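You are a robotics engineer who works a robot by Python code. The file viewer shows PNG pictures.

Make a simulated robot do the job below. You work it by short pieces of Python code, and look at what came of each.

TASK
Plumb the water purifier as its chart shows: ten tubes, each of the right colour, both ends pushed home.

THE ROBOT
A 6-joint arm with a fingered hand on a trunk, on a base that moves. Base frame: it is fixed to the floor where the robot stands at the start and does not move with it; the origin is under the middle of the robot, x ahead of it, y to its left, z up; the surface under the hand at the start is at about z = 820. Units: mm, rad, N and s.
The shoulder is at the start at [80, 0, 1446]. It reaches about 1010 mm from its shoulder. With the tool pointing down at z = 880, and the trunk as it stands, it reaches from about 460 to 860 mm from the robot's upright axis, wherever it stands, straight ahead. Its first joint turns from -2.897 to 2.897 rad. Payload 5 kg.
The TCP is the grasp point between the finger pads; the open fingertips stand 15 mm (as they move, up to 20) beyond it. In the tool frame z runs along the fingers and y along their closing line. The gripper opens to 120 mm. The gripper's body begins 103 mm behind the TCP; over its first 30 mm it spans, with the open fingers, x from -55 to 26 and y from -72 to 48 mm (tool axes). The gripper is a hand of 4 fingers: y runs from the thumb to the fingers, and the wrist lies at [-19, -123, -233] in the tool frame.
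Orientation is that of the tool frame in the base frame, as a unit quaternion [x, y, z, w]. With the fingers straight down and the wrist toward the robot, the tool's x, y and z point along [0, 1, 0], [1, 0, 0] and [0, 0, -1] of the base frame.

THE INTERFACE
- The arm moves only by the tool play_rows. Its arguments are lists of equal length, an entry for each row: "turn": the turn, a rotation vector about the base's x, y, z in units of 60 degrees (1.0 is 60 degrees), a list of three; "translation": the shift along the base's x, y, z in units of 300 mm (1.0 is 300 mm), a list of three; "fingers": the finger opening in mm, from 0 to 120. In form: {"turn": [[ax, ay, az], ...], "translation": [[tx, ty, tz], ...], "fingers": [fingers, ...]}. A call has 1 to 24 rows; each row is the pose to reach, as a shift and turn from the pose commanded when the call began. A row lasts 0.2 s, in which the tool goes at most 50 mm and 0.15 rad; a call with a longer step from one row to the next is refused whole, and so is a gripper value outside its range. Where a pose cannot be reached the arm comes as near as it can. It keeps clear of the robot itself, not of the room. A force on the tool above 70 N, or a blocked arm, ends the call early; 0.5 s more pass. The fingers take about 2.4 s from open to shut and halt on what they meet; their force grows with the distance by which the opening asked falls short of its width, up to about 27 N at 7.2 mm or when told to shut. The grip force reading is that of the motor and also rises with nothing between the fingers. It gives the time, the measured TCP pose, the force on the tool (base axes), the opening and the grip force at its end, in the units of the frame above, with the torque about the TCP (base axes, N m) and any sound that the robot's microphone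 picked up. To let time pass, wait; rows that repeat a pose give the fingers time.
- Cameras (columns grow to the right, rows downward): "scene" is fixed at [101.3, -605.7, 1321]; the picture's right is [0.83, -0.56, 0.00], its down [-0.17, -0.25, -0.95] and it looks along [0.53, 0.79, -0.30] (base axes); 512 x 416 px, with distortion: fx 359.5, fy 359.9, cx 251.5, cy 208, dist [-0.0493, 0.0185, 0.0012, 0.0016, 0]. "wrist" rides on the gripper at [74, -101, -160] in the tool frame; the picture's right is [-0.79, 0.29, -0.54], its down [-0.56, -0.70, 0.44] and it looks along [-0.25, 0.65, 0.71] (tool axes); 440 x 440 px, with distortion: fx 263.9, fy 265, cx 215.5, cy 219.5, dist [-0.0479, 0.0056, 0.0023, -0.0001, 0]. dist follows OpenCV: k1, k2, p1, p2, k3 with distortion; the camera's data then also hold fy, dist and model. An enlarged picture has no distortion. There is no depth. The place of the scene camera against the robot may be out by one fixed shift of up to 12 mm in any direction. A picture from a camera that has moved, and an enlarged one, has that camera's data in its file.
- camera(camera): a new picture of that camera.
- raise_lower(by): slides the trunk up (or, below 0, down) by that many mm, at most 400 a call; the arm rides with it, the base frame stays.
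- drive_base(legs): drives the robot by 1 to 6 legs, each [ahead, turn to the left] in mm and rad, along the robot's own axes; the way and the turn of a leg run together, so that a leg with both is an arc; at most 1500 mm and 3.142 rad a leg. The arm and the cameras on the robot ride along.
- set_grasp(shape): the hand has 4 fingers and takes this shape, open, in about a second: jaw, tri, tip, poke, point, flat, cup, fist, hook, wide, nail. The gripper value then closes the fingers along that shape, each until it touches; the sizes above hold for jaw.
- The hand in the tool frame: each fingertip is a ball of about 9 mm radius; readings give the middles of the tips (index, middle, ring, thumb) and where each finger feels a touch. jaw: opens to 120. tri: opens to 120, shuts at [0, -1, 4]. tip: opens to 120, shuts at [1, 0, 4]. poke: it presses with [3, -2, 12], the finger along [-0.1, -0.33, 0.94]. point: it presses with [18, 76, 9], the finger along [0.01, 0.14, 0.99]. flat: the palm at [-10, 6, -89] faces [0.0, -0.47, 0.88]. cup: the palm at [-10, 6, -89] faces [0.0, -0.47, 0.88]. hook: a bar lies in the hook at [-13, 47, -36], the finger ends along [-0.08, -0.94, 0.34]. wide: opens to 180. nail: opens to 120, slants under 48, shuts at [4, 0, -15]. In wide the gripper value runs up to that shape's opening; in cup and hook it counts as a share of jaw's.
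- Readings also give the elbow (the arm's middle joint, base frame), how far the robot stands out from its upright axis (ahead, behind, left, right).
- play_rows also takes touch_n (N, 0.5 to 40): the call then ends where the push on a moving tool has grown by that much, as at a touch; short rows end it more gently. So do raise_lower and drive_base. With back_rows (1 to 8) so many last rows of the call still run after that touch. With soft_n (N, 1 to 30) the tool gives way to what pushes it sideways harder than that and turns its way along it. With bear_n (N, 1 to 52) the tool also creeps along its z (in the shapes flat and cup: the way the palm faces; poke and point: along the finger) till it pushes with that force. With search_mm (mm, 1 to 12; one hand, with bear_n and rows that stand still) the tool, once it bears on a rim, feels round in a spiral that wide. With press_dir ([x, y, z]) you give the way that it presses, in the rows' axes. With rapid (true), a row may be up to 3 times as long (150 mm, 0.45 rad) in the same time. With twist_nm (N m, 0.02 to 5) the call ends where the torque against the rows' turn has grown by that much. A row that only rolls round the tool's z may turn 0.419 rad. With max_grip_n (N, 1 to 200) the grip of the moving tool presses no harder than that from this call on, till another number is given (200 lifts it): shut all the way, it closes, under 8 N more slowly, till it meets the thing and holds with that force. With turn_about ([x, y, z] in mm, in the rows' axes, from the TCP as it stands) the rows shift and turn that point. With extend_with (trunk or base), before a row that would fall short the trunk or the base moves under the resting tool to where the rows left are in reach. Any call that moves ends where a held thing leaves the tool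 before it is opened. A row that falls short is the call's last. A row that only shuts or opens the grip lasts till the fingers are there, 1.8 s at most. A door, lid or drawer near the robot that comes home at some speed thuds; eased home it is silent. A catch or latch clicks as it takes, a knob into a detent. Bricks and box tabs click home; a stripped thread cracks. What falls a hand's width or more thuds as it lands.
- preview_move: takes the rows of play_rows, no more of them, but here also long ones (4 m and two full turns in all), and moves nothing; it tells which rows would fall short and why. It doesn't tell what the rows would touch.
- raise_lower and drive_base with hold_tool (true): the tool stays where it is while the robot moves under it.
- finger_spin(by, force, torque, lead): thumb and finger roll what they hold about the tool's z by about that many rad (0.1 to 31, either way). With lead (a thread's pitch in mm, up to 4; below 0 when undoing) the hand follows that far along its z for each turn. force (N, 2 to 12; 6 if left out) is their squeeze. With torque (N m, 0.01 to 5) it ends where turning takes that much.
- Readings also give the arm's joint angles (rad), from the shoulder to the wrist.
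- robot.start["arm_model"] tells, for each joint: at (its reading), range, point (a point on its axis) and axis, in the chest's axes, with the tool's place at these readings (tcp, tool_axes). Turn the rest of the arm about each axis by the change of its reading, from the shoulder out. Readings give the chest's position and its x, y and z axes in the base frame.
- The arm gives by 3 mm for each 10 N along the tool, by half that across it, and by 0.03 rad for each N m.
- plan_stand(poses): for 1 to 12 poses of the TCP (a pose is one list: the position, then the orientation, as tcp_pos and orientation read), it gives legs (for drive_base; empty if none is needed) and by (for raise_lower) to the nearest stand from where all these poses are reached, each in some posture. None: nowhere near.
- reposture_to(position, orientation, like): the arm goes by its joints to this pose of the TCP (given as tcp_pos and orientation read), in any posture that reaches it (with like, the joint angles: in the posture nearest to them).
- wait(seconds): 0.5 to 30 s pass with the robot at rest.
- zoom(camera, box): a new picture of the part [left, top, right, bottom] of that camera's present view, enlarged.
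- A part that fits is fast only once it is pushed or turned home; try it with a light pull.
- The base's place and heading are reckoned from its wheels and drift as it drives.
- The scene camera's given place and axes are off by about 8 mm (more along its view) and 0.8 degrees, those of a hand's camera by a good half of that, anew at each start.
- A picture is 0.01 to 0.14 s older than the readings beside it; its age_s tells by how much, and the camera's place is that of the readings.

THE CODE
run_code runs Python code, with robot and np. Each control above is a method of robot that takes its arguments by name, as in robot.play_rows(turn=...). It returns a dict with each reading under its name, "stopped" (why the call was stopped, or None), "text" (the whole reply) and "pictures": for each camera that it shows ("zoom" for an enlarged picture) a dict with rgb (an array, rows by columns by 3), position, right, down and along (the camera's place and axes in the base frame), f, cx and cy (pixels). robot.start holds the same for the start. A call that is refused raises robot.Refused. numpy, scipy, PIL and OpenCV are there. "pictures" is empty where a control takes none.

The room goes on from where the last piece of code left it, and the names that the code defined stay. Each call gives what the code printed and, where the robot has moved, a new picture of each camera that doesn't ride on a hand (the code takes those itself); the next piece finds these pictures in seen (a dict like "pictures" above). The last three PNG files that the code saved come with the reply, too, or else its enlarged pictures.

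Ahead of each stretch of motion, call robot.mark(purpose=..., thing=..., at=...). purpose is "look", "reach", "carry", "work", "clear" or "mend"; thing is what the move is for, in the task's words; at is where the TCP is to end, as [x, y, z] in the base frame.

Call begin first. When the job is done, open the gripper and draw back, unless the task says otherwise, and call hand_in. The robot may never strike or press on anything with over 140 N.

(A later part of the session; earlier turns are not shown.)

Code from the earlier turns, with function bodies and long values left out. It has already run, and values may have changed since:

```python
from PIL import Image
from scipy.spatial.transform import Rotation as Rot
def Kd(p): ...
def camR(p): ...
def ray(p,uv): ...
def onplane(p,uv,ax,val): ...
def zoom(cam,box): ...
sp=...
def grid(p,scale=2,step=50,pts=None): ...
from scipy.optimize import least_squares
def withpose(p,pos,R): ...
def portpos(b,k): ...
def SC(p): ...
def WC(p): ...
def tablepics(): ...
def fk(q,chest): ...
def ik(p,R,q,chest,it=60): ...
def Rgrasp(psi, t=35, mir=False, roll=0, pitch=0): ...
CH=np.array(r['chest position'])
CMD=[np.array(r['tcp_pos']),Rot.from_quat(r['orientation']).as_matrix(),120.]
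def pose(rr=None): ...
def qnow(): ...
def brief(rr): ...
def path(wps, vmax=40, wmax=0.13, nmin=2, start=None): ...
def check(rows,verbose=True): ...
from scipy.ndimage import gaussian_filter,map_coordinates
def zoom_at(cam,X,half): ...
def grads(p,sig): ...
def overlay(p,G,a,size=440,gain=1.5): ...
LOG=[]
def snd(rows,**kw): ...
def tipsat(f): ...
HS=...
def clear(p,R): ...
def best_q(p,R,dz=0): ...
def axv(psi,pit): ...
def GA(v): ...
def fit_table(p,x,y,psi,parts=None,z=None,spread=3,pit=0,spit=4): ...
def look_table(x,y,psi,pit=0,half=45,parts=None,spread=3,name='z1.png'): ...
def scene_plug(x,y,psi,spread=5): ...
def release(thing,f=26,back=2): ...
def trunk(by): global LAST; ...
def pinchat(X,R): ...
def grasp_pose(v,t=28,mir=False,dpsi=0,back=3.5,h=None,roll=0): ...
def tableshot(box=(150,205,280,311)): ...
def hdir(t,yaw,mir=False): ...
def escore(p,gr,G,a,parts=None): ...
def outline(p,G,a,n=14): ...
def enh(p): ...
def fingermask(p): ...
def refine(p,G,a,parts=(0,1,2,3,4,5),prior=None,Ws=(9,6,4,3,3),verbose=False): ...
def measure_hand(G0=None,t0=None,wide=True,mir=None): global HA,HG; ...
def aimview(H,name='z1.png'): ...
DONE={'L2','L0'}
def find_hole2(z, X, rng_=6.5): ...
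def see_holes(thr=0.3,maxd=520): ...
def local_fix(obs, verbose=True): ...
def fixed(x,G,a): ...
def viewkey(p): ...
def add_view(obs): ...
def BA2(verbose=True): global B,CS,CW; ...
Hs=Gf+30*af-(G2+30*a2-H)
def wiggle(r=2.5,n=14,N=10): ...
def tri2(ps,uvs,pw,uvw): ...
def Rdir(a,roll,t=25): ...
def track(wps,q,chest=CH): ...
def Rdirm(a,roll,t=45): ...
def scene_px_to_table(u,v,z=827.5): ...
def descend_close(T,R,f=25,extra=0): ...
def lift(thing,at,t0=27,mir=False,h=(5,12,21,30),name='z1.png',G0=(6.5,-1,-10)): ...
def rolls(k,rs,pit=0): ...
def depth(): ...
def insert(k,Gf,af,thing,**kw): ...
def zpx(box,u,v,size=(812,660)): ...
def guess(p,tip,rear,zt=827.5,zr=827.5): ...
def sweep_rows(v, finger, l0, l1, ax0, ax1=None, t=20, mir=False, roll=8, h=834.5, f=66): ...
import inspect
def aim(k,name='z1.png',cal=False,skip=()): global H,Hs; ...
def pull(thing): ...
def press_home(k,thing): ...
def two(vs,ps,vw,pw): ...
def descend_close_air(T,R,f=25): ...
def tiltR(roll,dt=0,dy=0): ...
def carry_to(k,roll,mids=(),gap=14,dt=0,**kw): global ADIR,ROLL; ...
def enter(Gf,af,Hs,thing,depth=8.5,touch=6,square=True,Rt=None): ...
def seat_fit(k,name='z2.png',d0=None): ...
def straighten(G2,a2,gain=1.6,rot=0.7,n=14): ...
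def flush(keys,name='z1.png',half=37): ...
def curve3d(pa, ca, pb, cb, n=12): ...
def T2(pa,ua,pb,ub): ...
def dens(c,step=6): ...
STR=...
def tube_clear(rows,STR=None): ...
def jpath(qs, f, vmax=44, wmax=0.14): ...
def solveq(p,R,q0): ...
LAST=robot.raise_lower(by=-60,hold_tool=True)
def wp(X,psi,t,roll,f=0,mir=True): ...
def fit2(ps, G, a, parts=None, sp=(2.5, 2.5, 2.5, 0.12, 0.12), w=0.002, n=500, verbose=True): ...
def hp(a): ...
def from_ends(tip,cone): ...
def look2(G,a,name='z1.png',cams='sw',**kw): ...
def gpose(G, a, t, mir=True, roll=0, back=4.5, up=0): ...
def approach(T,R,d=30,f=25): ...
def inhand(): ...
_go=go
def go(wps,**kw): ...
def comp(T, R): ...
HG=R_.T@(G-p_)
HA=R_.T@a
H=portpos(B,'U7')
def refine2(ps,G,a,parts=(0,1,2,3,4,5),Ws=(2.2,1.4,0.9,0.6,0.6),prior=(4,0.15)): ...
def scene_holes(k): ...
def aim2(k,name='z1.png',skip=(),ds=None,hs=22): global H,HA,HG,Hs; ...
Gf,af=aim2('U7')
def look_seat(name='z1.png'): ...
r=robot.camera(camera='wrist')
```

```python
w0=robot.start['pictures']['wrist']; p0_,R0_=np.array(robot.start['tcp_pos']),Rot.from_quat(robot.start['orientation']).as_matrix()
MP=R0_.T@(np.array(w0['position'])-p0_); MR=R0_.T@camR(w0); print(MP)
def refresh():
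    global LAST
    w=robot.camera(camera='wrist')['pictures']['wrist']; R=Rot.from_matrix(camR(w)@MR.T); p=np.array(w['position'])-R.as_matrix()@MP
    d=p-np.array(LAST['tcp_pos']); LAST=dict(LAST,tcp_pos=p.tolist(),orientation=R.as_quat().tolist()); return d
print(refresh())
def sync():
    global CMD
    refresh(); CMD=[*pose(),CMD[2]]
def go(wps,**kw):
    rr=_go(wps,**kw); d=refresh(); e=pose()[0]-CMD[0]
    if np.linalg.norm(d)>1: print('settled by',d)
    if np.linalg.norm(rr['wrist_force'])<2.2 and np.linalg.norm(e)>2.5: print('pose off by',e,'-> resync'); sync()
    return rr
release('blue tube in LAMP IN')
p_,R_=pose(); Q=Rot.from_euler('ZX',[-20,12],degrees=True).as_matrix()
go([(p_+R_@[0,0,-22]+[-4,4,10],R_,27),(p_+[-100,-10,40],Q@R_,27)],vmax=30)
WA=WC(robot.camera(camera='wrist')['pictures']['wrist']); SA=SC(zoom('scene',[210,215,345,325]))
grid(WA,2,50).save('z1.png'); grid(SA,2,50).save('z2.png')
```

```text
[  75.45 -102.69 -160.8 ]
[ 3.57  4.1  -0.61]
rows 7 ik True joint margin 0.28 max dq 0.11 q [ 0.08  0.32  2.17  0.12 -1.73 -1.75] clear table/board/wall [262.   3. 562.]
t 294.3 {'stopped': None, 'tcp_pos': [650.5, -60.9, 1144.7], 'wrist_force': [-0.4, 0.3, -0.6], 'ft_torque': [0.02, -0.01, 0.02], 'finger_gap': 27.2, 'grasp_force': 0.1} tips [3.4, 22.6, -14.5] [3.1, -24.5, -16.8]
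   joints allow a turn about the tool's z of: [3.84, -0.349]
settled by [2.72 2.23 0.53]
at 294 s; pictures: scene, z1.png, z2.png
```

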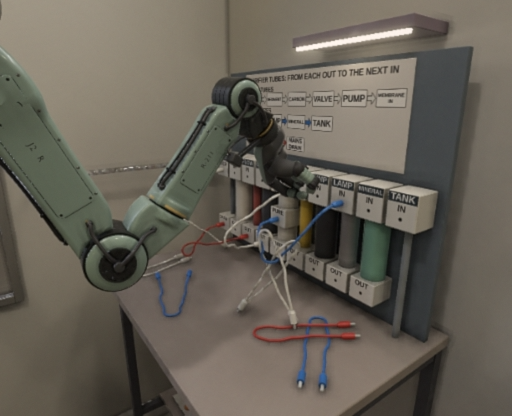

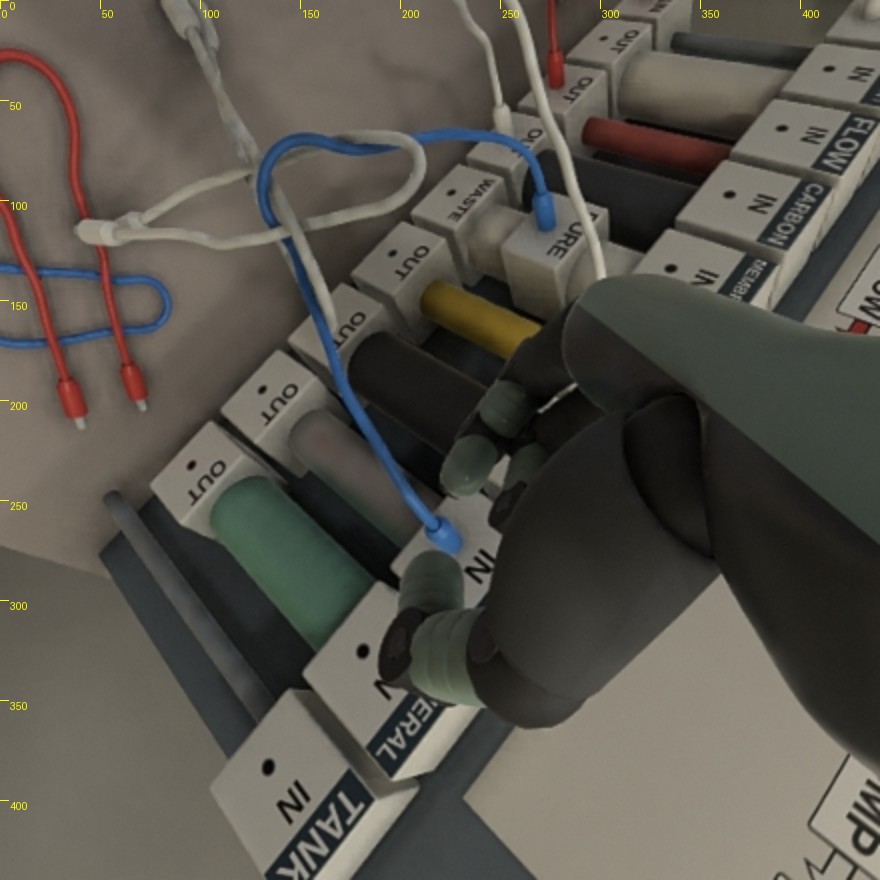

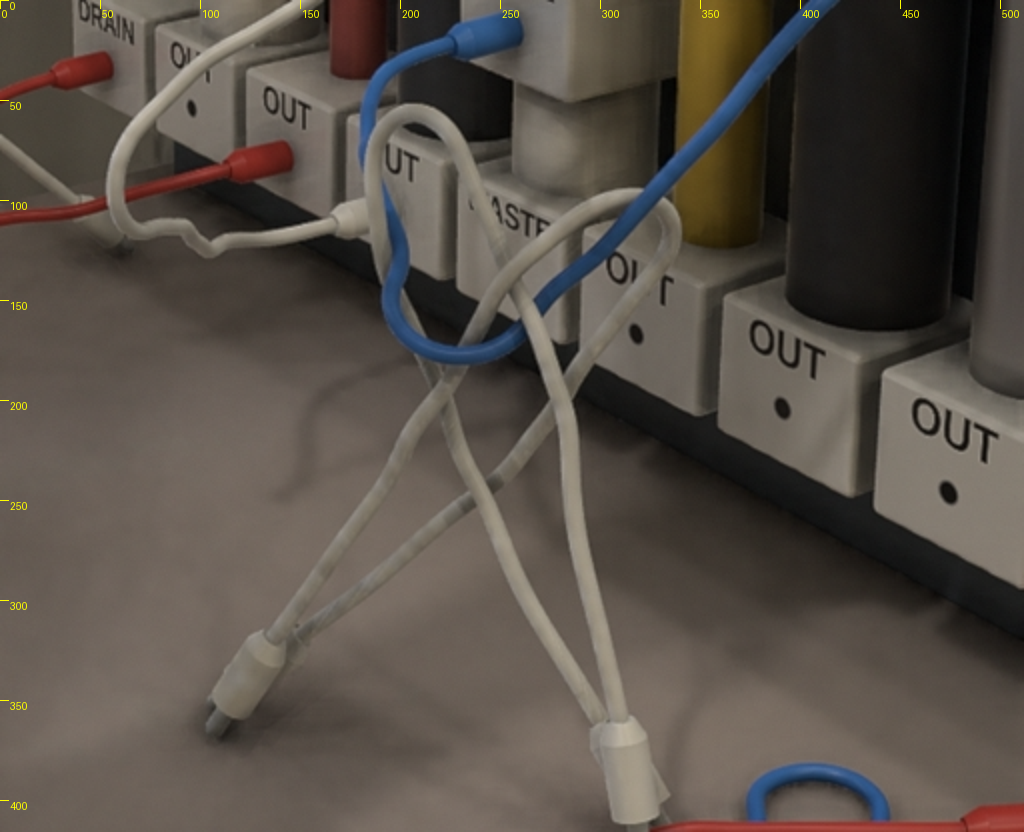

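```python
LAST=robot.wait(seconds=0.5); brief(LAST); w=robot.camera(camera='wrist')['pictures']['wrist']; p_,R_=pose()
print(R_.T@(np.array(w['position'])-p_), (R_.T@camR(w)).T.round(4), np.degrees(Rot.from_matrix(MR.T@R_.T@camR(w)).as_rotvec()))
for L,zw_,zs_ in LOG:
    if zw_ is not None: pp,RR=pose(L); print(RR.T@(np.array(zw_['position'])-pp),end=' ')
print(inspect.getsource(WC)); print(CMD[0])
```

```text
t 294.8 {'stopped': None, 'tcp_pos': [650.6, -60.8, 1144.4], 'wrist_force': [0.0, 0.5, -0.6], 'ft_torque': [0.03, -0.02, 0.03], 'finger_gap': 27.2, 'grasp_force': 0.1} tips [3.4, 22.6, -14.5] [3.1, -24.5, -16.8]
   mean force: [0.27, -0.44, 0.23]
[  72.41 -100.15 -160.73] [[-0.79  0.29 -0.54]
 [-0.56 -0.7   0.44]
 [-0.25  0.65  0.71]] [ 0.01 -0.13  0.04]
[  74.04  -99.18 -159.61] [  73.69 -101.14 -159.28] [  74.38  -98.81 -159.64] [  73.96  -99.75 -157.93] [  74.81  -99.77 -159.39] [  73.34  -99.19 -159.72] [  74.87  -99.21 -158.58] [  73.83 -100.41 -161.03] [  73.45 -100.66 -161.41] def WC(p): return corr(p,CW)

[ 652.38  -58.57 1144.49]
at 295 s; pictures: scene
```

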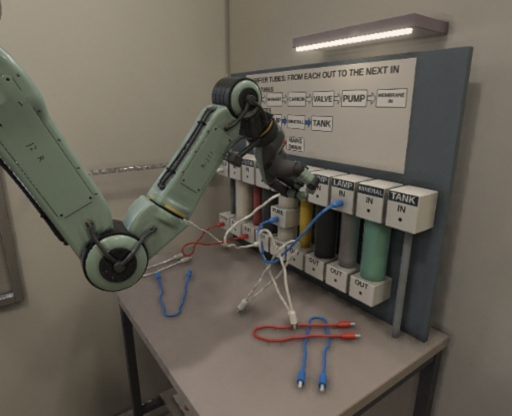

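```python
MP=np.array([74,-100.3,-160.]); sync()
W1z=WC(zoom('wrist',[15,80,95,160])); W2z=WC(zoom('wrist',[55,0,135,80])); S1z=SC(zoom('scene',[272,295,315,330])); S2z=SC(zoom('scene',[224,283,267,318]))
def g2(p,h=660): im=grid(dict(p,rgb=enh(p)),2,50); return np.array(im.resize((int(im.width*h/im.height),h),Image.LANCZOS))
Image.fromarray(np.hstack([g2(W1z),g2(S1z)])).save('z1.png'); Image.fromarray(np.hstack([g2(W2z),g2(S2z)])).save('z2.png')
print('W4 right',curve3d(WA,[(60,117),(100,120),(140,117),(180,105),(205,95),(211,82)],SA,[(308,360),(290,290),(282,210),(262,150),(235,80),(205,52)],7).round(0))
print('W4 left',curve3d(WA,[(70,110),(100,95),(130,85),(160,68),(195,67)],SA,[(300,358),(270,310),(240,250),(215,180),(190,140),(187,90),(200,55)],6).round(0))
print('B2',curve3d(WA,[(216,258),(185,215),(168,180),(150,135),(133,100),(150,70),(185,73),(230,67),(262,75),(272,96)],SA,[(440,-20),(410,0),(360,65),(320,110),(270,155),(230,177),(195,150),(198,120),(183,70),(195,35),(225,22)],14).round(0))
```

```text
W4 right [[ 607.  -42.  900.    0.]
 [ 610.  -27.  938.    0.]
 [ 625.   -6.  949.    0.]
 [ 617.    7.  993.    0.]
 [ 689.   73.  911.    0.]
 [ 782.  176.  818.    0.]
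 [ 614.   67. 1038.    3.]]
W4 left [[ 626.  -24.  859.    0.]
 [ 624.    6.  881.    0.]
 [ 630.   36.  895.    0.]
 [ 560.    7. 1048.    0.]
 [ 597.   57.  995.    0.]
 [ 623.   93.  985.    0.]]
B2 [[ 711.  -47. 1104.    5.]
 [ 689.  -44. 1091.    0.]
 [ 674.  -37. 1070.    0.]
 [ 664.  -26. 1046.    0.]
 [ 653.  -13. 1022.    0.]
 [ 640.    1. 1000.    0.]
 [ 550.  -27. 1095.    0.]
 [ 544.  -17. 1084.    0.]
 [ 594.   45.  984.    0.]
 [ 592.   50. 1022.    0.]
 [ 691.  164.  904.    0.]
 [ 761.  263.  853.    0.]
 [ 981.  513.  687.    0.]
 [ 725.  186. 1007.    0.]]
at 295 s; pictures: z1.png, z2.png
```

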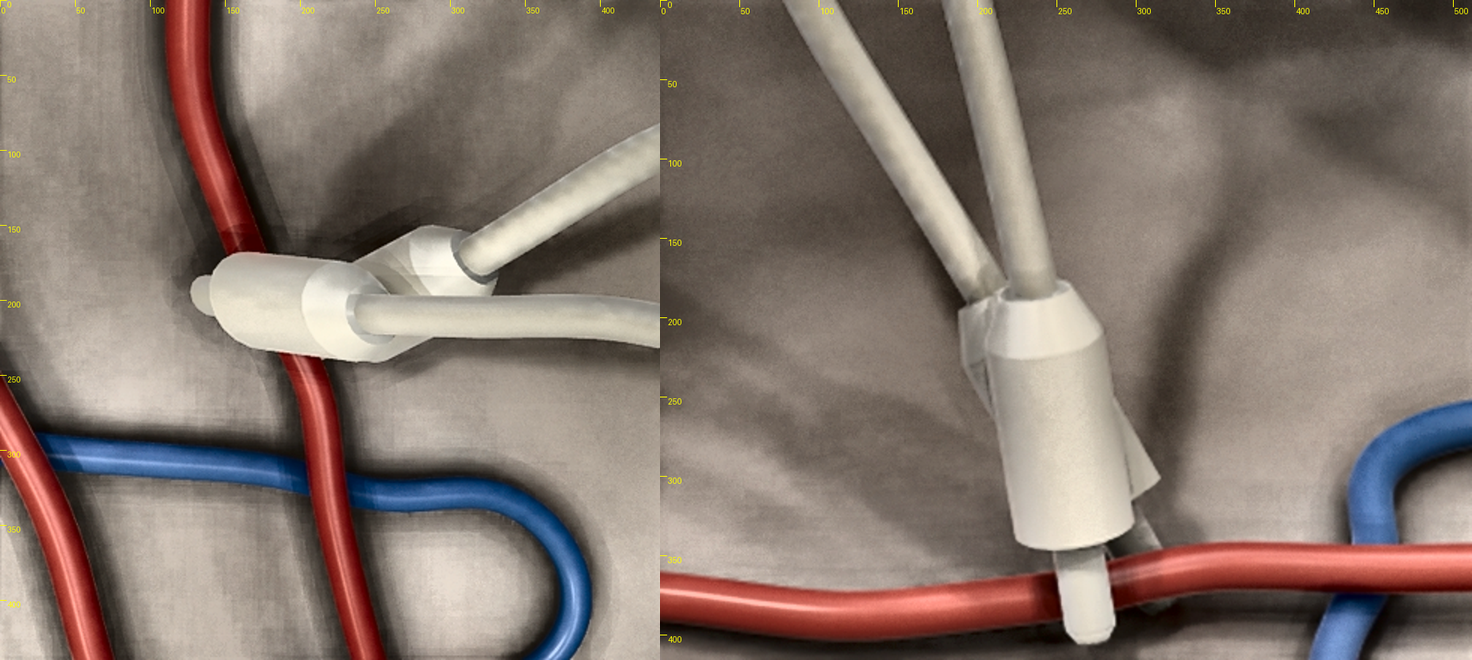

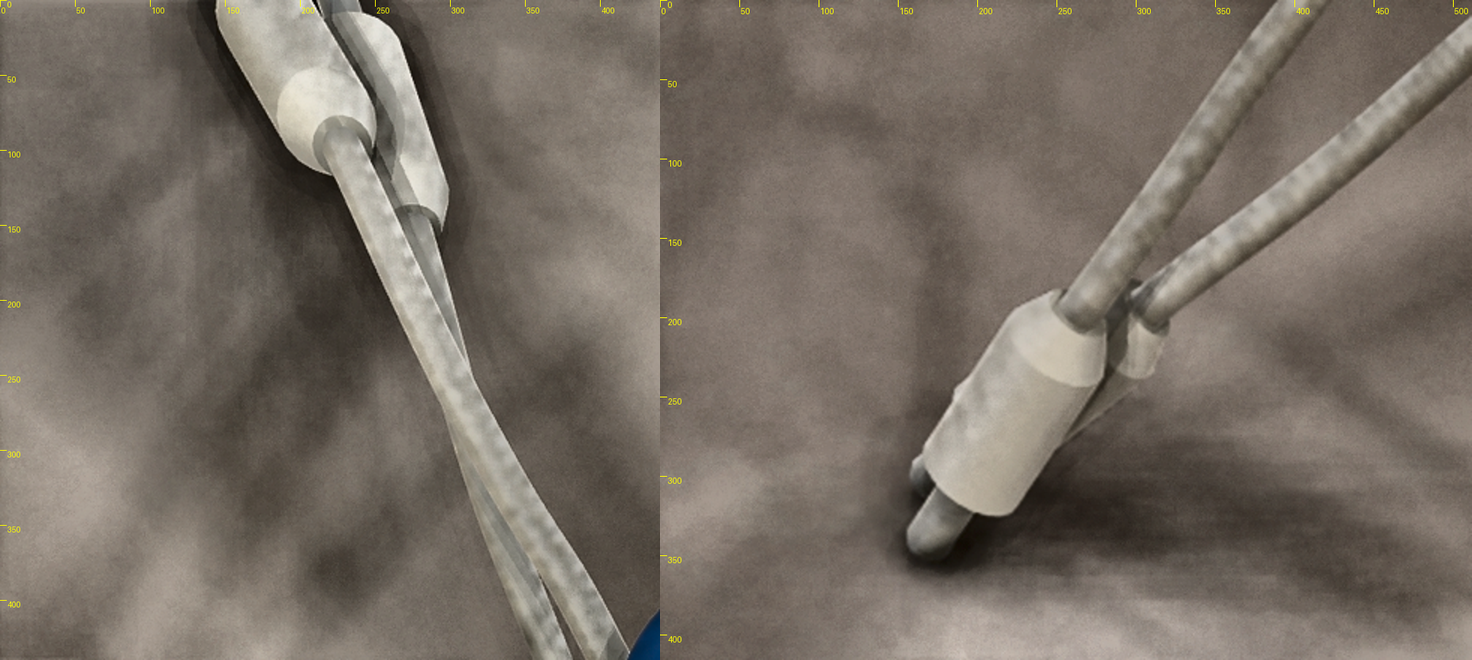

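```python
c1=T2(W1z,(237,208),S1z,(235,184)); t1=T2(W1z,(134,196),S1z,(272,402)); c2=T2(W1z,(314,171),S1z,(207,186)); t2=onplane(S1z,(315,378),2,823)
c3=T2(W2z,(228,92),S2z,(265,195)); t3=onplane(S2z,(166,345),2,822.5); c4=T2(W2z,(278,148),S2z,(308,192)); t4=onplane(S2z,(163,302),2,823)
PL={}
for n,c,t in (('W4f',c1,t1),('W4b',c2,t2),('W5f',c3,t3),('W5b',c4,t4)):
    PL[n]=from_ends(t,c); print(n,c,t,'len %.1f'%np.linalg.norm(c[:3]-t[:3]),PL[n][0],hp(PL[n][1]))
G,a=fit2([S1z,W1z],*PL['W4f'],sp=(2,2,2,.08,.08)); PL['W4f']=(G,a); Image.fromarray(np.hstack([np.array(overlay(p,G,a)) for p in (S1z,W1z)])).save('z1.png')
for n,(uw,us) in dict(apex4=((211,82),(205,52)),x4r=((143,117),(268,157)),apex5=((165,165),(337,105)),Ub=((140,80),(215,172))).items(): print(n,T2(WA,uw,SA,us))
```

```text
W4f [618.  -42.5 868.2   0.5] [618.7 -55.1 825.5   0.4] len 44.5 [618.22 -46.54 854.52] (-86.82016988013557, -73.53564081614003)
W4b [629.7 -21.1 852.6   0.4] [634.02 -51.36 823.  ] len 42.5 [631.05 -30.54 843.37] (-81.876864601089, -44.08300587504596)
W5f [567.1  73.6 858.4   1. ] [549.9   84.62 822.5 ] len 41.3 [561.83  76.98 847.4 ] (147.34357371828636, -60.363424611609574)
W5b [583.1  80.4 850.4   0.9] [558.05  98.58 823.  ] len 41.3 [575.42  85.97 842.  ] (144.0318292041238, -41.51598817033257)
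plug G [620.23 -44.92 853.36] heading -96.9 pitch -70.4 scores [0.83, 0.77]
apex4 [ 613.5   67.  1038.4    2.9]
x4r [625.4  11.7 982.7   0.6]
apex5 [ 663.5   -8.3 1015.4    0.9]
Ub [601.3  35.  970.    0.6]
at 295 s; pictures: z1.png
```

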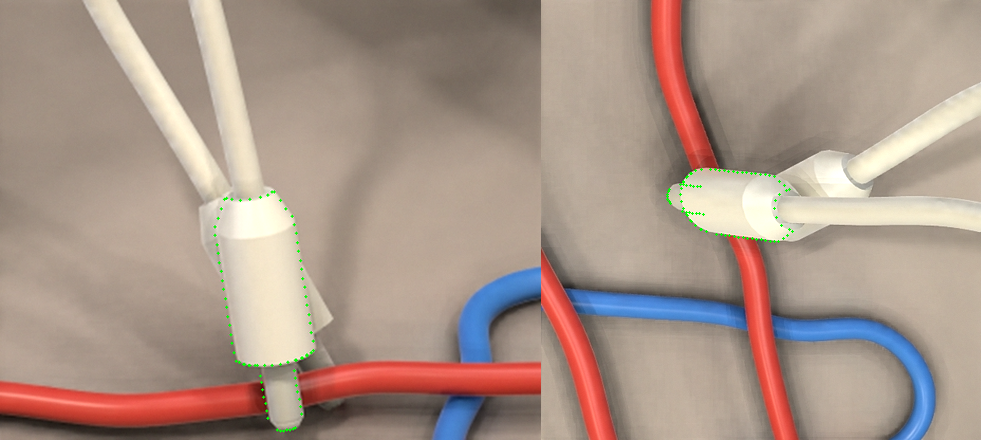

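```python
HS2=np.vstack([HS,[[20,-120,-212,14],[50,-118,-195,12]]]); HS2[0]=[4,22.5,-15,10]; HS2[1]=[3.3,-23,-17,10]
def plugpts(G,a): s=np.arange(-12,30.1,3); return np.c_[G+s[:,None]*a,np.where(s<=15,np.where(s<-8,5,7.5),3.8)]
def strand(c): c=dens(c,5); return np.c_[c,np.full(len(c),3.)]
def sph_clear(p,R,O):
    C=p+HS2[:,:3]@R.T; d=np.linalg.norm(C[:,None]-O[None,:,:3],axis=2)-O[None,:,3]-HS2[:,3:4]; return d.min(),int(d.min(1).argmin())
def Rplug(a,t,mir,roll):
    psi,pit=hp(a); return Rgrasp(psi,t,mir,roll,pit)
def plan_grasp(G,a,hard=None,soft=None,modes=((True,53),(True,62),(False,26)),dzs=(20,),back=4.5,rolls_=range(-180,180,10),show=True,tmin=0.5):
    out=[]
    for mir,t in modes:
        for roll in rolls_:
            R=Rplug(a,t,mir,roll); T=pinchat(G-back*a,R); C=T+HS2[:,:3]@R.T; tb=(C[:,2]-HS2[:,3]-820)
            if tb[2:].min()<tmin or tb[:2].min()<-3.5: continue
            cl=clear(T,R)
            if cl[1]<1 or cl[2]<5: continue
            ps=[T-d*R[:,2] for d in (0,10,20,35)]
            h=min(sph_clear(p,R,hard) for p in ps) if hard is not None else (99,0); s=min(sph_clear(p,R,soft) for p in ps) if soft is not None else (99,0)
            if h[0]<-4: continue
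            for dz in dzs:
                q=best_q(T,R,dz)
                if q and q[1]>0.08:
                    out.append((mir,t,roll,dz,T,R,q))
                    if show: print('mir' if mir else 'std',t,'roll',roll,'dz',dz,'table %.0f board %.0f hard %.0f(%d) soft %.0f(%d)'%(tb[2:].min(),cl[1],*h,*s),'z',R[:,2].round(2),q)
    return out
ST=dict(B2=strand([(722,182,1009),(690,178,1000),(650,140,992),(612,80,990),(598,45,972),(610,18,972),(640,1,1000),(674,-37,1070),(722,-49,1108)]),
 W4f=strand([(618,-42,868),(615,-25,930),(625,12,983),(622,50,1025),(613,67,1038)]),W4b=strand([(630,-21,853),(624,6,881),(620,36,925),(603,57,995),(613,67,1038)]),
 W5f=strand([(567,74,858),(590,52,915),(612,30,975),(640,5,1012),(663,-8,1015)]),W5b=strand([(583,80,850),(625,48,900),(655,15,960),(663,-8,1015)]),
 R2=strand([(715,-140,823),(620,-60,823),(555,-15,823),(540,-40,823),(600,-95,823),(690,-165,823)]),W3=np.c_[STR['W3'],np.full(len(STR['W3']),3.)])
for n in ('W5f','W4f','W4b'):
    print(n); plan_grasp(*PL[n],hard=np.vstack([plugpts(*PL[m]) for m in PL if m!=n]),soft=np.vstack([ST[m] for m in ST if m!=n]))
```

```text
W5f
mir 53 roll -80 dz 20 table 2 board 144 hard 4(0) soft 8(0) z [ 0.06  0.66 -0.75] ([0.01, -0.02, 1.72, 0.18, -1.26, 1.05], 0.75)
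mir 53 roll -70 dz 20 table 7 board 152 hard 7(0) soft 11(0) z [ 0.12  0.59 -0.8 ] ([-0.08, -0.01, 1.74, 0.0, -1.31, 1.29], 0.69)
mir 53 roll -60 dz 20 table 11 board 161 hard 10(0) soft 13(0) z [ 0.17  0.51 -0.84] ([-0.16, 0.01, 1.73, -0.15, -1.4, 1.51], 0.6)
mir 53 roll -50 dz 20 table 16 board 161 hard 10(1) soft 16(0) z [ 0.2   0.42 -0.89] ([-0.23, 0.05, 1.7, -0.27, -1.51, 1.7], 0.5)
mir 53 roll -40 dz 20 table 18 board 143 hard 8(1) soft 15(18) z [ 0.21  0.32 -0.92] ([-0.29, 0.11, 1.63, -0.37, -1.63, 1.87], 0.38)
mir 53 roll -30 dz 20 table 21 board 123 hard 5(1) soft -6(18) z [ 0.21  0.22 -0.95] ([-0.34, 0.18, 1.54, -0.44, -1.74, 2.03], 0.27)
mir 53 roll -20 dz 20 table 24 board 102 hard 2(1) soft -10(18) z [ 0.19  0.12 -0.97] ([-0.37, 0.26, 1.42, -0.48, -1.84, 2.17], 0.17)
mir 62 roll -90 dz 20 table 4 board 128 hard 1(0) soft -6(3) z [-0.11  0.63 -0.77] ([0.04, 0.05, 1.66, 0.24, -1.36, 0.79], 0.65)
mir 62 roll -80 dz 20 table 8 board 137 hard 4(0) soft -2(4) z [-0.06  0.59 -0.81] ([-0.03, 0.05, 1.69, 0.09, -1.4, 1.01], 0.61)
mir 62 roll -70 dz 20 table 12 board 145 hard 7(0) soft 6(4) z [-0.01  0.53 -0.85] ([-0.1, 0.06, 1.69, -0.04, -1.46, 1.22], 0.54)
mir 62 roll -60 dz 20 table 14 board 153 hard 10(0) soft 13(0) z [ 0.02  0.47 -0.88] ([-0.17, 0.09, 1.67, -0.16, -1.55, 1.42], 0.46)
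mir 62 roll -50 dz 20 table 16 board 134 hard 10(1) soft 10(18) z [ 0.05  0.4  -0.92] ([-0.22, 0.14, 1.63, -0.26, -1.64, 1.6], 0.36)
mir 62 roll -40 dz 20 table 18 board 114 hard 8(1) soft -8(18) z [ 0.06  0.32 -0.95] ([-0.27, 0.19, 1.56, -0.33, -1.74, 1.76], 0.26)
mir 62 roll -30 dz 20 table 21 board 95 hard 5(1) soft -12(18) z [ 0.06  0.24 -0.97] ([-0.3, 0.26, 1.46, -0.39, -1.84, 1.91], 0.17)
mir 62 roll -20 dz 20 table 24 board 75 hard 2(1) soft -10(20) z [ 0.04  0.16 -0.99] ([-0.33, 0.33, 1.34, -0.42, -1.92, 2.07], 0.09)
std 26 roll -60 dz 20 table 4 board 164 hard 11(0) soft 15(1) z [ 0.57  0.56 -0.6 ] ([0.34, 0.23, 1.05, 1.33, -1.6, -2.63], 0.37)
std 26 roll -50 dz 20 table 6 board 165 hard 8(0) soft 17(1) z [ 0.61  0.43 -0.67] ([0.32, 0.12, 1.26, 1.28, -1.45, -2.47], 0.53)
std 26 roll -40 dz 20 table 9 board 163 hard 6(0) soft 15(0) z [ 0.63  0.28 -0.72] ([0.28, 0.03, 1.43, 1.19, -1.29, -2.3], 0.7)
std 26 roll -30 dz 20 table 12 board 157 hard 3(0) soft 12(0) z [ 0.63  0.13 -0.77] ([0.21, -0.04, 1.56, 1.06, -1.13, -2.12], 0.88)
std 26 roll -20 dz 20 table 16 board 152 hard 0(0) soft 9(0) z [ 0.6  -0.02 -0.8 ] ([0.13, -0.09, 1.66, 0.87, -0.98, -1.88], 0.9)
std 26 roll -10 dz 20 table 20 board 147 hard -2(0) soft 6(0) z [ 0.55 -0.17 -0.82] ([0.02, -0.12, 1.73, 0.6, -0.87, -1.58], 0.83)
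W4f
mir 53 roll -30 dz 20 table 28 board 49 hard -3(0) soft 4(0) z [-0.27  0.26 -0.93] ([0.32, 0.36, 1.25, 0.54, -1.42, -0.59], 0.59)
mir 53 roll -20 dz 20 table 31 board 59 hard 0(0) soft 8(0) z [-0.17  0.29 -0.94] ([0.32, 0.27, 1.38, 0.51, -1.32, -0.45], 0.69)
mir 53 roll -10 dz 20 table 32 board 61 hard 3(0) soft 12(0) z [-0.07  0.3  -0.95] ([0.3, 0.18, 1.48, 0.47, -1.2, -0.31], 0.81)
mir 53 roll 0 dz 20 table 30 board 64 hard 6(0) soft 15(0) z [ 0.04  0.3  -0.95] ([0.27, 0.1, 1.56, 0.38, -1.07, -0.13], 0.94)
mir 53 roll 10 dz 20 table 27 board 69 hard 9(0) soft 18(0) z [ 0.14  0.28 -0.95] ([0.23, 0.04, 1.62, 0.26, -0.94, 0.08], 0.95)
mir 53 roll 20 dz 20 table 25 board 76 hard 11(0) soft 19(5) z [ 0.24  0.24 -0.94] ([0.17, -0.01, 1.65, 0.07, -0.82, 0.35], 0.92)
mir 53 roll 30 dz 20 table 22 board 84 hard 13(1) soft 17(5) z [ 0.33  0.19 -0.93] ([0.09, -0.05, 1.66, -0.19, -0.75, 0.7], 0.91)
mir 53 roll 40 dz 20 table 20 board 93 hard 10(1) soft 14(1) z [ 0.4   0.12 -0.91] ([0.0, -0.06, 1.64, -0.49, -0.75, 1.1], 0.93)
mir 53 roll 50 dz 20 table 18 board 103 hard 7(1) soft 11(1) z [ 0.47  0.04 -0.88] ([-0.09, -0.05, 1.6, -0.76, -0.82, 1.46], 0.97)
mir 53 roll 60 dz 20 table 17 board 111 hard 3(1) soft 7(1) z [ 0.52 -0.05 -0.85] ([-0.17, -0.02, 1.53, -0.95, -0.95, 1.76], 1.03)
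mir 53 roll 70 dz 20 table 15 board 118 hard -0(1) soft 3(1) z [ 0.55 -0.14 -0.82] ([-0.24, 0.03, 1.44, -1.08, -1.1, 2.0], 0.9)
mir 53 roll 80 dz 20 table 15 board 125 hard -4(1) soft -1(1) z [ 0.57 -0.24 -0.79] ([-0.3, 0.09, 1.33, -1.15, -1.26, 2.2], 0.75)
mir 62 roll -30 dz 20 table 31 board 51 hard -3(0) soft 5(0) z [-0.22  0.11 -0.97] ([0.27, 0.31, 1.37, 0.42, -1.38, -0.59], 0.62)
mir 62 roll -20 dz 20 table 33 board 60 hard 0(0) soft 8(0) z [-0.15  0.14 -0.98] ([0.26, 0.23, 1.47, 0.37, -1.28, -0.44], 0.72)
mir 62 roll -10 dz 20 table 32 board 61 hard 3(0) soft 12(0) z [-0.06  0.15 -0.99] ([0.24, 0.16, 1.55, 0.3, -1.17, -0.27], 0.83)
mir 62 roll 0 dz 20 table 30 board 64 hard 6(0) soft 15(0) z [ 0.02  0.14 -0.99] ([0.2, 0.1, 1.61, 0.19, -1.07, -0.07], 0.94)
mir 62 roll 10 dz 20 table 27 board 68 hard 9(0) soft 18(0) z [ 0.1   0.13 -0.99] ([0.15, 0.04, 1.64, 0.04, -0.97, 0.17], 0.92)
mir 62 roll 20 dz 20 table 25 board 74 hard 11(0) soft 19(5) z [ 0.17  0.1  -0.98] ([0.08, 0.01, 1.66, -0.16, -0.91, 0.46], 0.91)
mir 62 roll 30 dz 20 table 23 board 81 hard 13(1) soft 17(1) z [ 0.24  0.06 -0.97] ([0.01, -0.01, 1.65, -0.38, -0.89, 0.78], 0.91)
mir 62 roll 40 dz 20 table 20 board 89 hard 10(1) soft 14(1) z [ 0.3   0.01 -0.95] ([-0.06, -0.01, 1.63, -0.6, -0.92, 1.1], 0.94)
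mir 62 roll 50 dz 20 table 19 board 99 hard 7(1) soft 10(1) z [ 0.36 -0.06 -0.93] ([-0.14, 0.0, 1.58, -0.79, -1.01, 1.39], 0.99)
mir 62 roll 60 dz 20 table 17 board 109 hard 3(1) soft 7(1) z [ 0.39 -0.12 -0.91] ([-0.2, 0.04, 1.51, -0.93, -1.13, 1.64], 0.88)
mir 62 roll 70 dz 20 table 16 board 116 hard -0(1) soft 3(1) z [ 0.42 -0.2  -0.89] ([-0.26, 0.09, 1.42, -1.02, -1.25, 1.86], 0.75)
mir 62 roll 80 dz 20 table 15 board 123 hard -4(1) soft -2(7) z [ 0.43 -0.27 -0.86] ([-0.3, 0.16, 1.31, -1.07, -1.38, 2.05], 0.62)
std 26 roll 20 dz 20 table 29 board 55 hard 13(1) soft 19(0) z [ 0.38  0.61 -0.7 ] ([0.36, 0.74, 0.49, 0.69, -1.81, 2.88], 0.13)
std 26 roll 70 dz 20 table 19 board 115 hard -2(0) soft 0(11) z [ 0.86  0.04 -0.52] ([0.38, 0.11, 1.46, 0.89, -1.28, -2.84], 0.17)
W4b
mir 53 roll -10 dz 20 table 21 board 53 hard -2(1) soft -24(14) z [-0.08 -0.17 -0.98] ([0.09, 0.19, 1.51, 0.07, -1.17, -0.42], 0.84)
mir 53 roll 0 dz 20 table 19 board 54 hard -1(8) soft -15(14) z [ 0.02 -0.15 -0.99] ([0.08, 0.12, 1.57, 0.01, -1.02, -0.28], 0.99)
mir 62 roll -10 dz 20 table 20 board 56 hard -1(1) soft -20(14) z [-0.04 -0.32 -0.95] ([0.02, 0.16, 1.53, -0.1, -1.12, -0.39], 0.89)
mir 62 roll 0 dz 20 table 19 board 55 hard -1(8) soft -15(14) z [ 0.04 -0.3  -0.95] ([-0.0, 0.1, 1.57, -0.19, -0.99, -0.2], 0.99)
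at 295 s; pictures: none, as the robot has not moved
```

```python
for k in ('L6','L5','L4'):
    for mir,t,rs in ((True,53,(-40,-20,0,20,35,45)),(False,26,(60,80,95))):
        for roll in rs:
            R=Rgrasp(0,t,mir,roll); T=pinchat(portpos(B,k)-[20.5,0,0],R)
            print(k,'mir' if mir else 'std',roll,np.round(clear(T,R)),{n:'%.0f(%d)'%sph_clear(T,R,ST[n]) for n in ('B2','W4f','W4b','W5f','W5b','W3')},best_q(T,R,20))
```

```text
L6 mir -40 [ 54.   3. 543.] {'B2': '10(15)', 'W4f': '-33(15)', 'W4b': '-17(15)', 'W5f': '-3(15)', 'W5b': '-8(7)', 'W3': '49(15)'} ([-0.06, 0.28, 1.45, 0.13, -1.03, -2.14], 0.86)
L6 mir -20 [ 70.   3. 583.] {'B2': '-19(15)', 'W4f': '-7(15)', 'W4b': '19(14)', 'W5f': '-24(15)', 'W5b': '-7(15)', 'W3': '83(13)'} ([0.07, 0.28, 1.42, 0.55, -1.03, -2.24], 0.76)
L6 mir 0 [ 81.   6. 592.] {'B2': '-11(15)', 'W4f': '-1(14)', 'W4b': '30(14)', 'W5f': '-4(15)', 'W5b': '-15(14)', 'W3': '91(12)'} ([0.19, 0.31, 1.29, 0.96, -1.05, -2.36], 0.64)
L6 mir 20 [ 66.   9. 602.] {'B2': '9(13)', 'W4f': '3(14)', 'W4b': '34(4)', 'W5f': '2(13)', 'W5b': '-4(13)', 'W3': '106(12)'} ([0.27, 0.36, 1.05, 1.37, -1.11, -2.51], 0.49)
L6 mir 35 [ 40.   8. 613.] {'B2': '27(14)', 'W4f': '7(14)', 'W4b': '36(4)', 'W5f': '21(12)', 'W5b': '5(4)', 'W3': '115(4)'} ([0.31, 0.45, 0.77, 1.66, -1.2, -2.64], 0.36)
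L6 mir 45 [ 21.   8. 622.] {'B2': '23(4)', 'W4f': '9(14)', 'W4b': '39(4)', 'W5f': '20(12)', 'W5b': '-4(4)', 'W3': '122(4)'} ([0.32, 0.57, 0.43, 1.85, -1.31, -2.8], 0.21)
L6 std 60 [ 43.  10. 632.] {'B2': '-18(15)', 'W4f': '11(13)', 'W4b': '36(12)', 'W5f': '-5(15)', 'W5b': '-3(15)', 'W3': '127(16)'} ([0.13, 0.41, 1.28, 0.38, -1.37, 1.77], 0.64)
L6 std 80 [ 26.  12. 647.] {'B2': '27(15)', 'W4f': '15(13)', 'W4b': '21(12)', 'W5f': '31(15)', 'W5b': '30(7)', 'W3': '157(5)'} ([0.24, 0.46, 1.07, 0.76, -1.34, 1.63], 0.66)
L6 std 95 [ 17.  12. 651.] {'B2': '58(15)', 'W4f': '14(13)', 'W4b': '11(12)', 'W5f': '56(7)', 'W5b': '36(10)', 'W3': '164(5)'} ([0.3, 0.53, 0.8, 1.04, -1.34, 1.48], 0.67)
L5 mir -40 [ 54.   3. 466.] {'B2': '-16(13)', 'W4f': '9(16)', 'W4b': '6(16)', 'W5f': '51(18)', 'W5b': '56(7)', 'W3': '-19(15)'} ([-0.21, 0.31, 1.41, 0.02, -1.01, -1.96], 1.0)
L5 mir -20 [ 70.   3. 506.] {'B2': '-2(15)', 'W4f': '-23(15)', 'W4b': '-23(16)', 'W5f': '25(15)', 'W5b': '32(7)', 'W3': '19(15)'} ([-0.08, 0.28, 1.42, 0.44, -0.96, -2.07], 0.93)
L5 mir 0 [ 81.   6. 515.] {'B2': '-3(15)', 'W4f': '-39(15)', 'W4b': '-12(15)', 'W5f': '-17(15)', 'W5b': '10(15)', 'W3': '53(13)'} ([0.04, 0.28, 1.33, 0.89, -0.93, -2.24], 0.77)
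L5 mir 20 [ 66.   9. 525.] {'B2': '-43(15)', 'W4f': '-38(15)', 'W4b': '6(15)', 'W5f': '-28(15)', 'W5b': '-15(15)', 'W3': '64(12)'} ([0.12, 0.31, 1.13, 1.36, -0.96, -2.44], 0.56)
L5 mir 35 [ 40.   8. 536.] {'B2': '-16(15)', 'W4f': '-36(15)', 'W4b': '9(14)', 'W5f': '-0(15)', 'W5b': '-10(15)', 'W3': '69(4)'} ([0.16, 0.38, 0.89, 1.69, -1.05, -2.61], 0.39)
L5 mir 45 [ 21.   8. 545.] {'B2': '4(15)', 'W4f': '-30(15)', 'W4b': '5(14)', 'W5f': '16(15)', 'W5b': '-6(14)', 'W3': '73(4)'} ([0.18, 0.45, 0.65, 1.9, -1.16, -2.73], 0.27)
L5 std 60 [ 43.  10. 555.] {'B2': '-4(15)', 'W4f': '-17(15)', 'W4b': '5(15)', 'W5f': '-13(15)', 'W5b': '0(15)', 'W3': '55(16)'} ([-0.01, 0.4, 1.3, 0.33, -1.33, 1.91], 0.68)
L5 std 80 [ 26.  12. 570.] {'B2': '-35(15)', 'W4f': '-16(15)', 'W4b': '6(13)', 'W5f': '-26(15)', 'W5b': '-31(15)', 'W3': '107(15)'} ([0.1, 0.41, 1.14, 0.73, -1.27, 1.76], 0.74)
L5 std 95 [ 17.  12. 574.] {'B2': '-5(15)', 'W4f': '-14(15)', 'W4b': '3(13)', 'W5f': '9(15)', 'W5b': '-13(13)', 'W3': '128(6)'} ([0.17, 0.46, 0.92, 1.03, -1.25, 1.59], 0.76)
L4 mir -40 [ 54.   3. 389.] {'B2': '-6(7)', 'W4f': '67(18)', 'W4b': '58(18)', 'W5f': '91(18)', 'W5b': '125(7)', 'W3': '-4(4)'} ([-0.36, 0.37, 1.33, -0.1, -0.99, -1.79], 1.02)
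L4 mir -20 [ 70.   3. 429.] {'B2': '2(15)', 'W4f': '27(16)', 'W4b': '23(16)', 'W5f': '56(18)', 'W5b': '98(18)', 'W3': '-29(15)'} ([-0.24, 0.31, 1.38, 0.32, -0.89, -1.9], 1.1)
L4 mir 0 [ 81.   6. 438.] {'B2': '-21(15)', 'W4f': '-24(16)', 'W4b': '-28(16)', 'W5f': '30(17)', 'W5b': '61(17)', 'W3': '-4(15)'} ([-0.12, 0.29, 1.32, 0.8, -0.81, -2.1], 0.9)
L4 mir 20 [ 66.   9. 448.] {'B2': '-31(16)', 'W4f': '-20(16)', 'W4b': '-43(16)', 'W5f': '-21(16)', 'W5b': '22(16)', 'W3': '34(2)'} ([-0.03, 0.3, 1.15, 1.35, -0.81, -2.39], 0.61)
L4 mir 35 [ 40.   8. 459.] {'B2': '-37(16)', 'W4f': '-12(16)', 'W4b': '-32(16)', 'W5f': '-44(16)', 'W5b': '-0(16)', 'W3': '43(2)'} ([0.01, 0.35, 0.93, 1.74, -0.9, -2.62], 0.38)
L4 mir 45 [ 21.   8. 468.] {'B2': '-10(16)', 'W4f': '-14(17)', 'W4b': '-29(16)', 'W5f': '-31(16)', 'W5b': '-13(15)', 'W3': '50(2)'} ([0.02, 0.42, 0.71, 1.99, -1.02, -2.76], 0.24)
L4 std 60 [ 43.  10. 478.] {'B2': '-7(15)', 'W4f': '-1(16)', 'W4b': '-1(16)', 'W5f': '54(15)', 'W5b': '56(12)', 'W3': '-15(16)'} ([-0.15, 0.41, 1.28, 0.28, -1.28, 2.05], 0.73)
L4 std 80 [ 26.  12. 493.] {'B2': '-11(15)', 'W4f': '-40(16)', 'W4b': '-24(16)', 'W5f': '-7(16)', 'W5b': '14(17)', 'W3': '40(16)'} ([-0.04, 0.4, 1.16, 0.69, -1.18, 1.88], 0.83)
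L4 std 95 [ 17.  12. 496.] {'B2': '-34(16)', 'W4f': '-43(16)', 'W4b': '-9(16)', 'W5f': '-40(16)', 'W5b': '-17(16)', 'W3': '64(0)'} ([0.02, 0.43, 0.97, 1.02, -1.14, 1.69], 0.87)
at 295 s; pictures: none, as the robot has not moved
```

```python
def arm_spheres(q):
    pp,RR,axs,pts=fk(q,np.array(LAST['chest position'])); return np.array([np.r_[pts[4]+(pts[3]-pts[4])*s,48] for s in np.linspace(0.15,1,7)])
def audit(rows,obs):
    q=qnow(); ch=np.array(LAST['chest position']); out={n:(1e9,) for n in obs}; zmin=1e9
    for i,(p,R,f) in enumerate(rows):
        q,ok=ik(p,R,q,ch); A=arm_spheres(q); S=np.vstack([np.c_[p+HS2[:,:3]@R.T,HS2[:,3]],A]); zmin=min(zmin,(A[:,2]-48).min())
        for n,O in obs.items():
            d=(np.linalg.norm(S[:,None,:3]-O[None,:,:3],axis=2)-O[None,:,3]-S[:,3:4]).min(1)
            if d.min()<out[n][0]: out[n]=(round(float(d.min())),i,int(d.argmin()))
    print('audit (mm,row,part)',out,'forearm low',round(zmin))
def via(qa,qb,s,X):
    q=np.array(qa)*(1-s)+np.array(qb)*s; RR=fk(q,np.array(LAST['chest position']))[1]; return solveq(np.array(X,float),RR,q)
def qfor(T,R):
    c=best_q(T,R,LAST['chest position'][2]-CH[2]); return solveq(T,R,c[0])
def jplan(qs,end,**kw):
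    W=jpath(qs,end[2]); W[-1]=end; rows=path(W,**{'vmax':44,'wmax':0.14,**kw}); check(rows); return W,rows
G,a=PL['W5f']; R=Rplug(a,53,True,-58); T=pinchat(G-4.5*a,R); pre=(T-34*R[:,2],R,25)
q0=qnow(); q3=qfor(*pre[:2]); q2=via(q0,q3,0.85,pre[0]+[-45,-25,60]); q1=via(q0,q3,0.35,[540,-50,1090]); print(q0,q1,q2,q3)
W,rows=jplan([q0,q1,q2,q3],pre); audit(rows,ST)
```

```text
[ 0.08  0.32  2.18  0.13 -1.73 -1.75] [ 0.14  0.2   2.31  0.11 -1.9  -0.69] [-0.05 -0.06  2.08 -0.1  -1.61  0.95] [-0.13  0.01  1.82 -0.16 -1.49  1.5 ]
rows 25 ik True joint margin 0.11 max dq 0.16 q [-0.13  0.01  1.82 -0.16 -1.49  1.5 ] clear table/board/wall [ 41.  84. 521.]
audit (mm,row,part) {'B2': (42, 24, 14), 'W4f': (33, 24, 4), 'W4b': (37, 24, 3), 'W5f': (16, 24, 0), 'W5b': (31, 24, 0), 'R2': (47, 24, 11), 'W3': (77, 24, 18)} forearm low 1003
at 295 s; pictures: none, as the robot has not moved
```

```python
robot.mark(purpose='reach',thing='white tube for PUMP OUT',at=T.tolist())
go(W,vmax=44,wmax=0.14,quiet=True); brief(LAST)
G,a=look2(G,a,sp=(2,2,2,0.09,0.09),n=700)
Image.fromarray(np.clip(robot.camera(camera='wrist')['pictures']['wrist']['rgb']*1.3,0,255).astype('uint8')).resize((660,660),Image.LANCZOS).save('z2.png')
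```

```text
settled by [ 1.27  0.61 -0.77]
t 300.5 {'stopped': None, 'tcp_pos': [557.8699951050766, 65.30989371760981, 865.0268273634044], 'wrist_force': [0.1, -0.3, 0.1], 'ft_torque': [0.03, 0.01, -0.02], 'finger_gap': 26.3, 'grasp_force': 0.0} tips [3.4, 22.9, -13.8] [3.4, -23.1, -17.2]
   joints allow a turn about the tool's z of: [0.873, -3.665]
plug G [563.    77.23 844.77] heading 137.4 pitch -57.5 scores [0.42, 0.5]
at 301 s; pictures: scene, z1.png, z2.png
```

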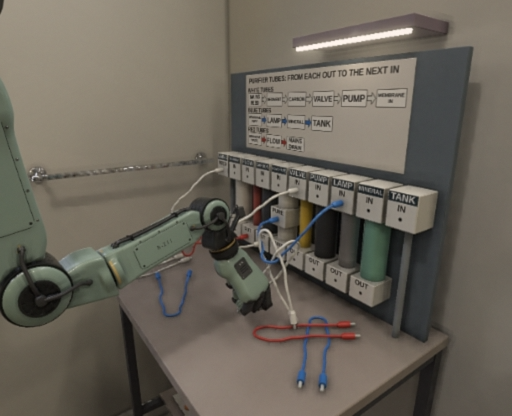

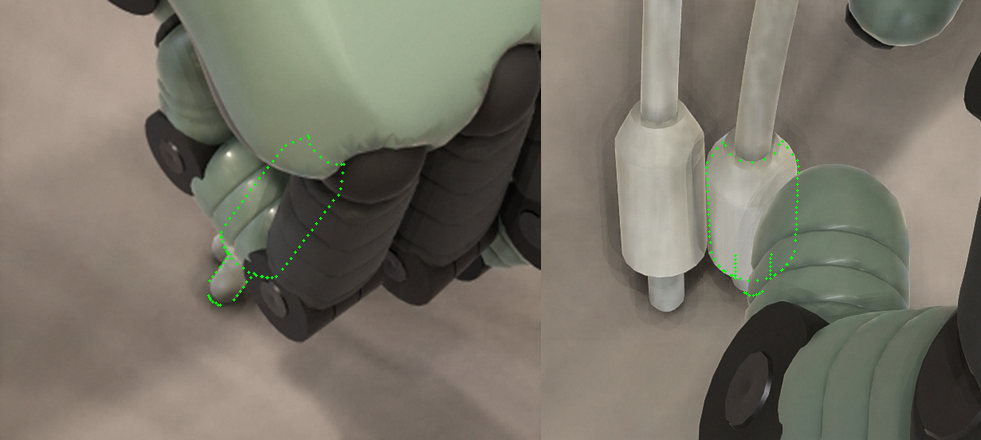

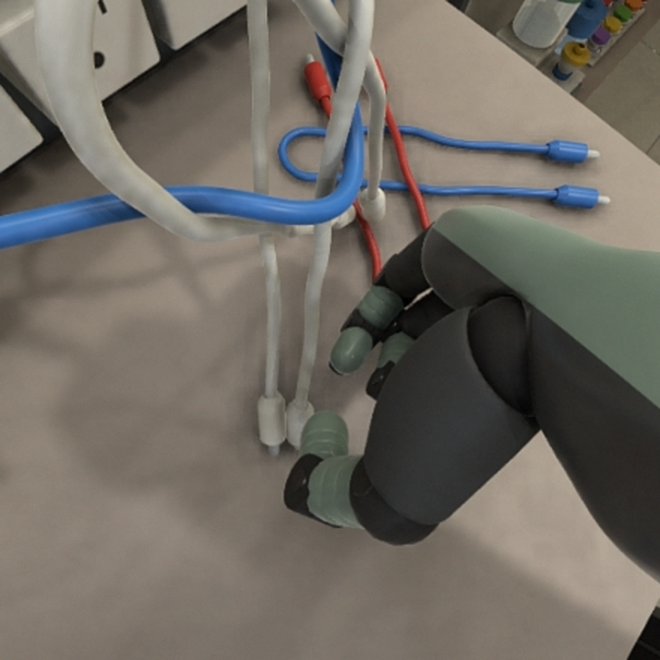

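```python
zw=WC(zoom_at('wrist',PL['W5f'][0],45))
G,a,ng=refine2([S2z,W2z,zw],*PL['W5f'],Ws=(3,2,1.4,0.9,0.6,0.6)); print(G,hp(a),ng)
Gb,ab=fit2([W2z,zw],*PL['W5b'],sp=(2,2,2,.08,.08))
Image.fromarray(np.hstack([np.array(overlay(p,G,a)) for p in (S2z,W2z,zw)])).save('z1.png')
for roll in (-70,-60,-50):
    R=Rplug(a,53,True,roll); T=pinchat(G-4*a,R); O=plugpts(Gb,ab); C=T+tipsat(12)@R.T
    print(roll,np.round(clear(T,R)),sph_clear(T,R,O),(np.linalg.norm(C[:,None]-O[None,:,:3],axis=2)-O[:,3]-9).min(1),np.degrees(Rot.from_matrix(R@pose()[1].T).magnitude()))
```

```text
[562.86  78.4  845.61] (139.2248895703979, -60.28056000292354) [146, 64, 38]
plug G [576.06  86.06 841.48] heading 136.4 pitch -41.0 scores [0.44, 0.85]
-70 [  4. 161. 526.] (np.float64(7.466199030025873), 0) [3.54 8.29] 6.081966257312159
-60 [  9. 170. 495.] (np.float64(9.91522038097457), 0) [5.67 6.34] 6.612565472403954
-50 [ 13. 154. 466.] (np.float64(7.888237216782745), 1) [7.63 4.27] 15.823532228379012
at 301 s; pictures: z1.png
```

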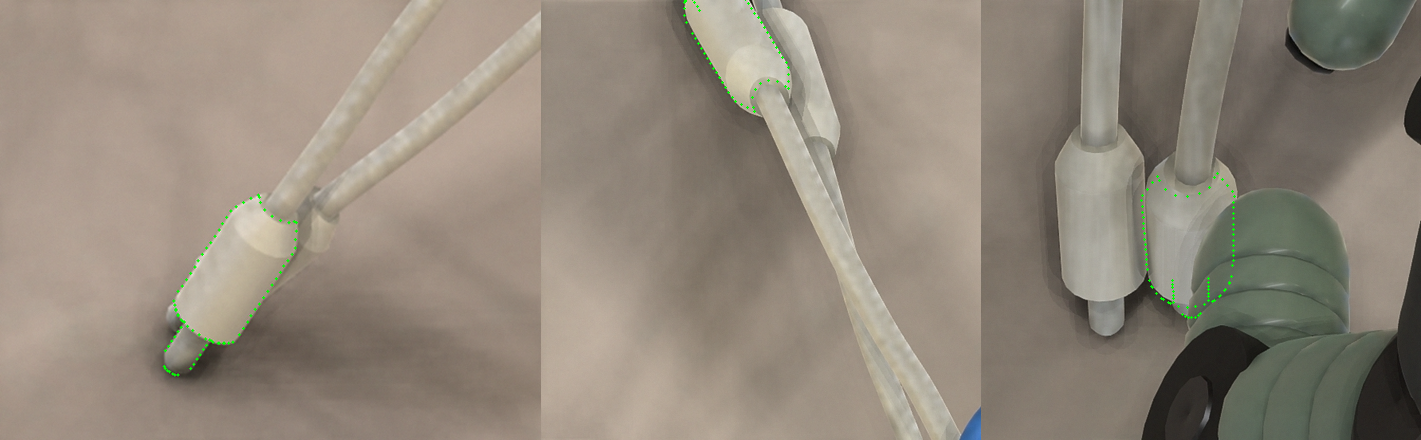

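```python
def gpose2(G,a,t,mir,roll,back=4.5,off=1.5):
    R=Rplug(a,t,mir,roll); n=-(R[:,2]-(R[:,2]@a)*a); n/=np.linalg.norm(n); return pinchat(G-back*a+off*n,R),R
def pinch(T,R,f=25):
    Tc,Rc=comp(T,R); rr=_go([(Tc-12*Rc[:,2],Rc,f),(Tc,Rc,f)],vmax=14,quiet=True); brief(rr)
    if np.linalg.norm(rr['wrist_force'])>4: raise RuntimeError('touches something')
    rr=snd([(Tc,Rc,0)]*2,max_grip_n=5); return rr
T,R=gpose2(G,a,54,True,-61,back=5.5)
pinch(T,R)
robot.mark(purpose='carry',thing='white tube to PUMP OUT',at=(portpos(B,'L6')-[30,0,0]).tolist())
p0=CMD[0].copy(); rr=snd([(p0,CMD[1],0)]+[(p0+np.array([-0.7,-0.45,0.55])*d,CMD[1],0) for d in (4,11,20,28)],max_grip_n=200); sync()
p_,R_=pose(); G=G+p_-T
zw=WC(zoom_at('wrist',G,45)); zs=SC(zoom_at('scene',G,22)); Image.fromarray(np.hstack([np.array(overlay(p,G,a)) for p in (zs,zw)])).save('z1.png')
```

```text
t 301.8 {'stopped': None, 'tcp_pos': [562.1, 82.3, 836.7], 'wrist_force': [-0.6, 0.1, 0.3], 'ft_torque': [-0.01, -0.01, -0.01], 'finger_gap': 26.3, 'grasp_force': 0.0} tips [3.4, 22.9, -13.8] [3.4, -23.1, -17.2]
   joints allow a turn about the tool's z of: [1.745, -4.189]
t 303.5 {'stopped': None, 'tcp_pos': [561.9, 82.2, 836.8], 'wrist_force': [-0.3, -0.4, 0.6], 'ft_torque': [-0.01, 0.02, 0.02], 'finger_gap': 8.3, 'grasp_force': 4.6} tips [4.9, 12.0, -14.3] [2.8, -18.0, -16.9]
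   mean force: [-0.04, 0.11, -0.15] | touch: [[5.2, 5.6, -13.9], -, -, [5.2, -10.2, -15.7]] | joints allow a turn about the tool's z of: [1.745, -4.189]
t 305.2 {'stopped': None, 'tcp_pos': [542.1, 70.6, 851.5], 'wrist_force': [-0.4, 0.6, 0.0], 'ft_torque': [0.02, 0.02, 0.02], 'finger_gap': 5.4, 'grasp_force': 26.6} tips [4.9, 12.0, -14.3] [2.6, -16.1, -16.3]
   touch: [[1.9, 5.0, -9.7], -, -, [1.6, -9.3, -8.6]] | joints allow a turn about the tool's z of: [1.047, -4.014]
at 305 s; pictures: scene, z1.png
```

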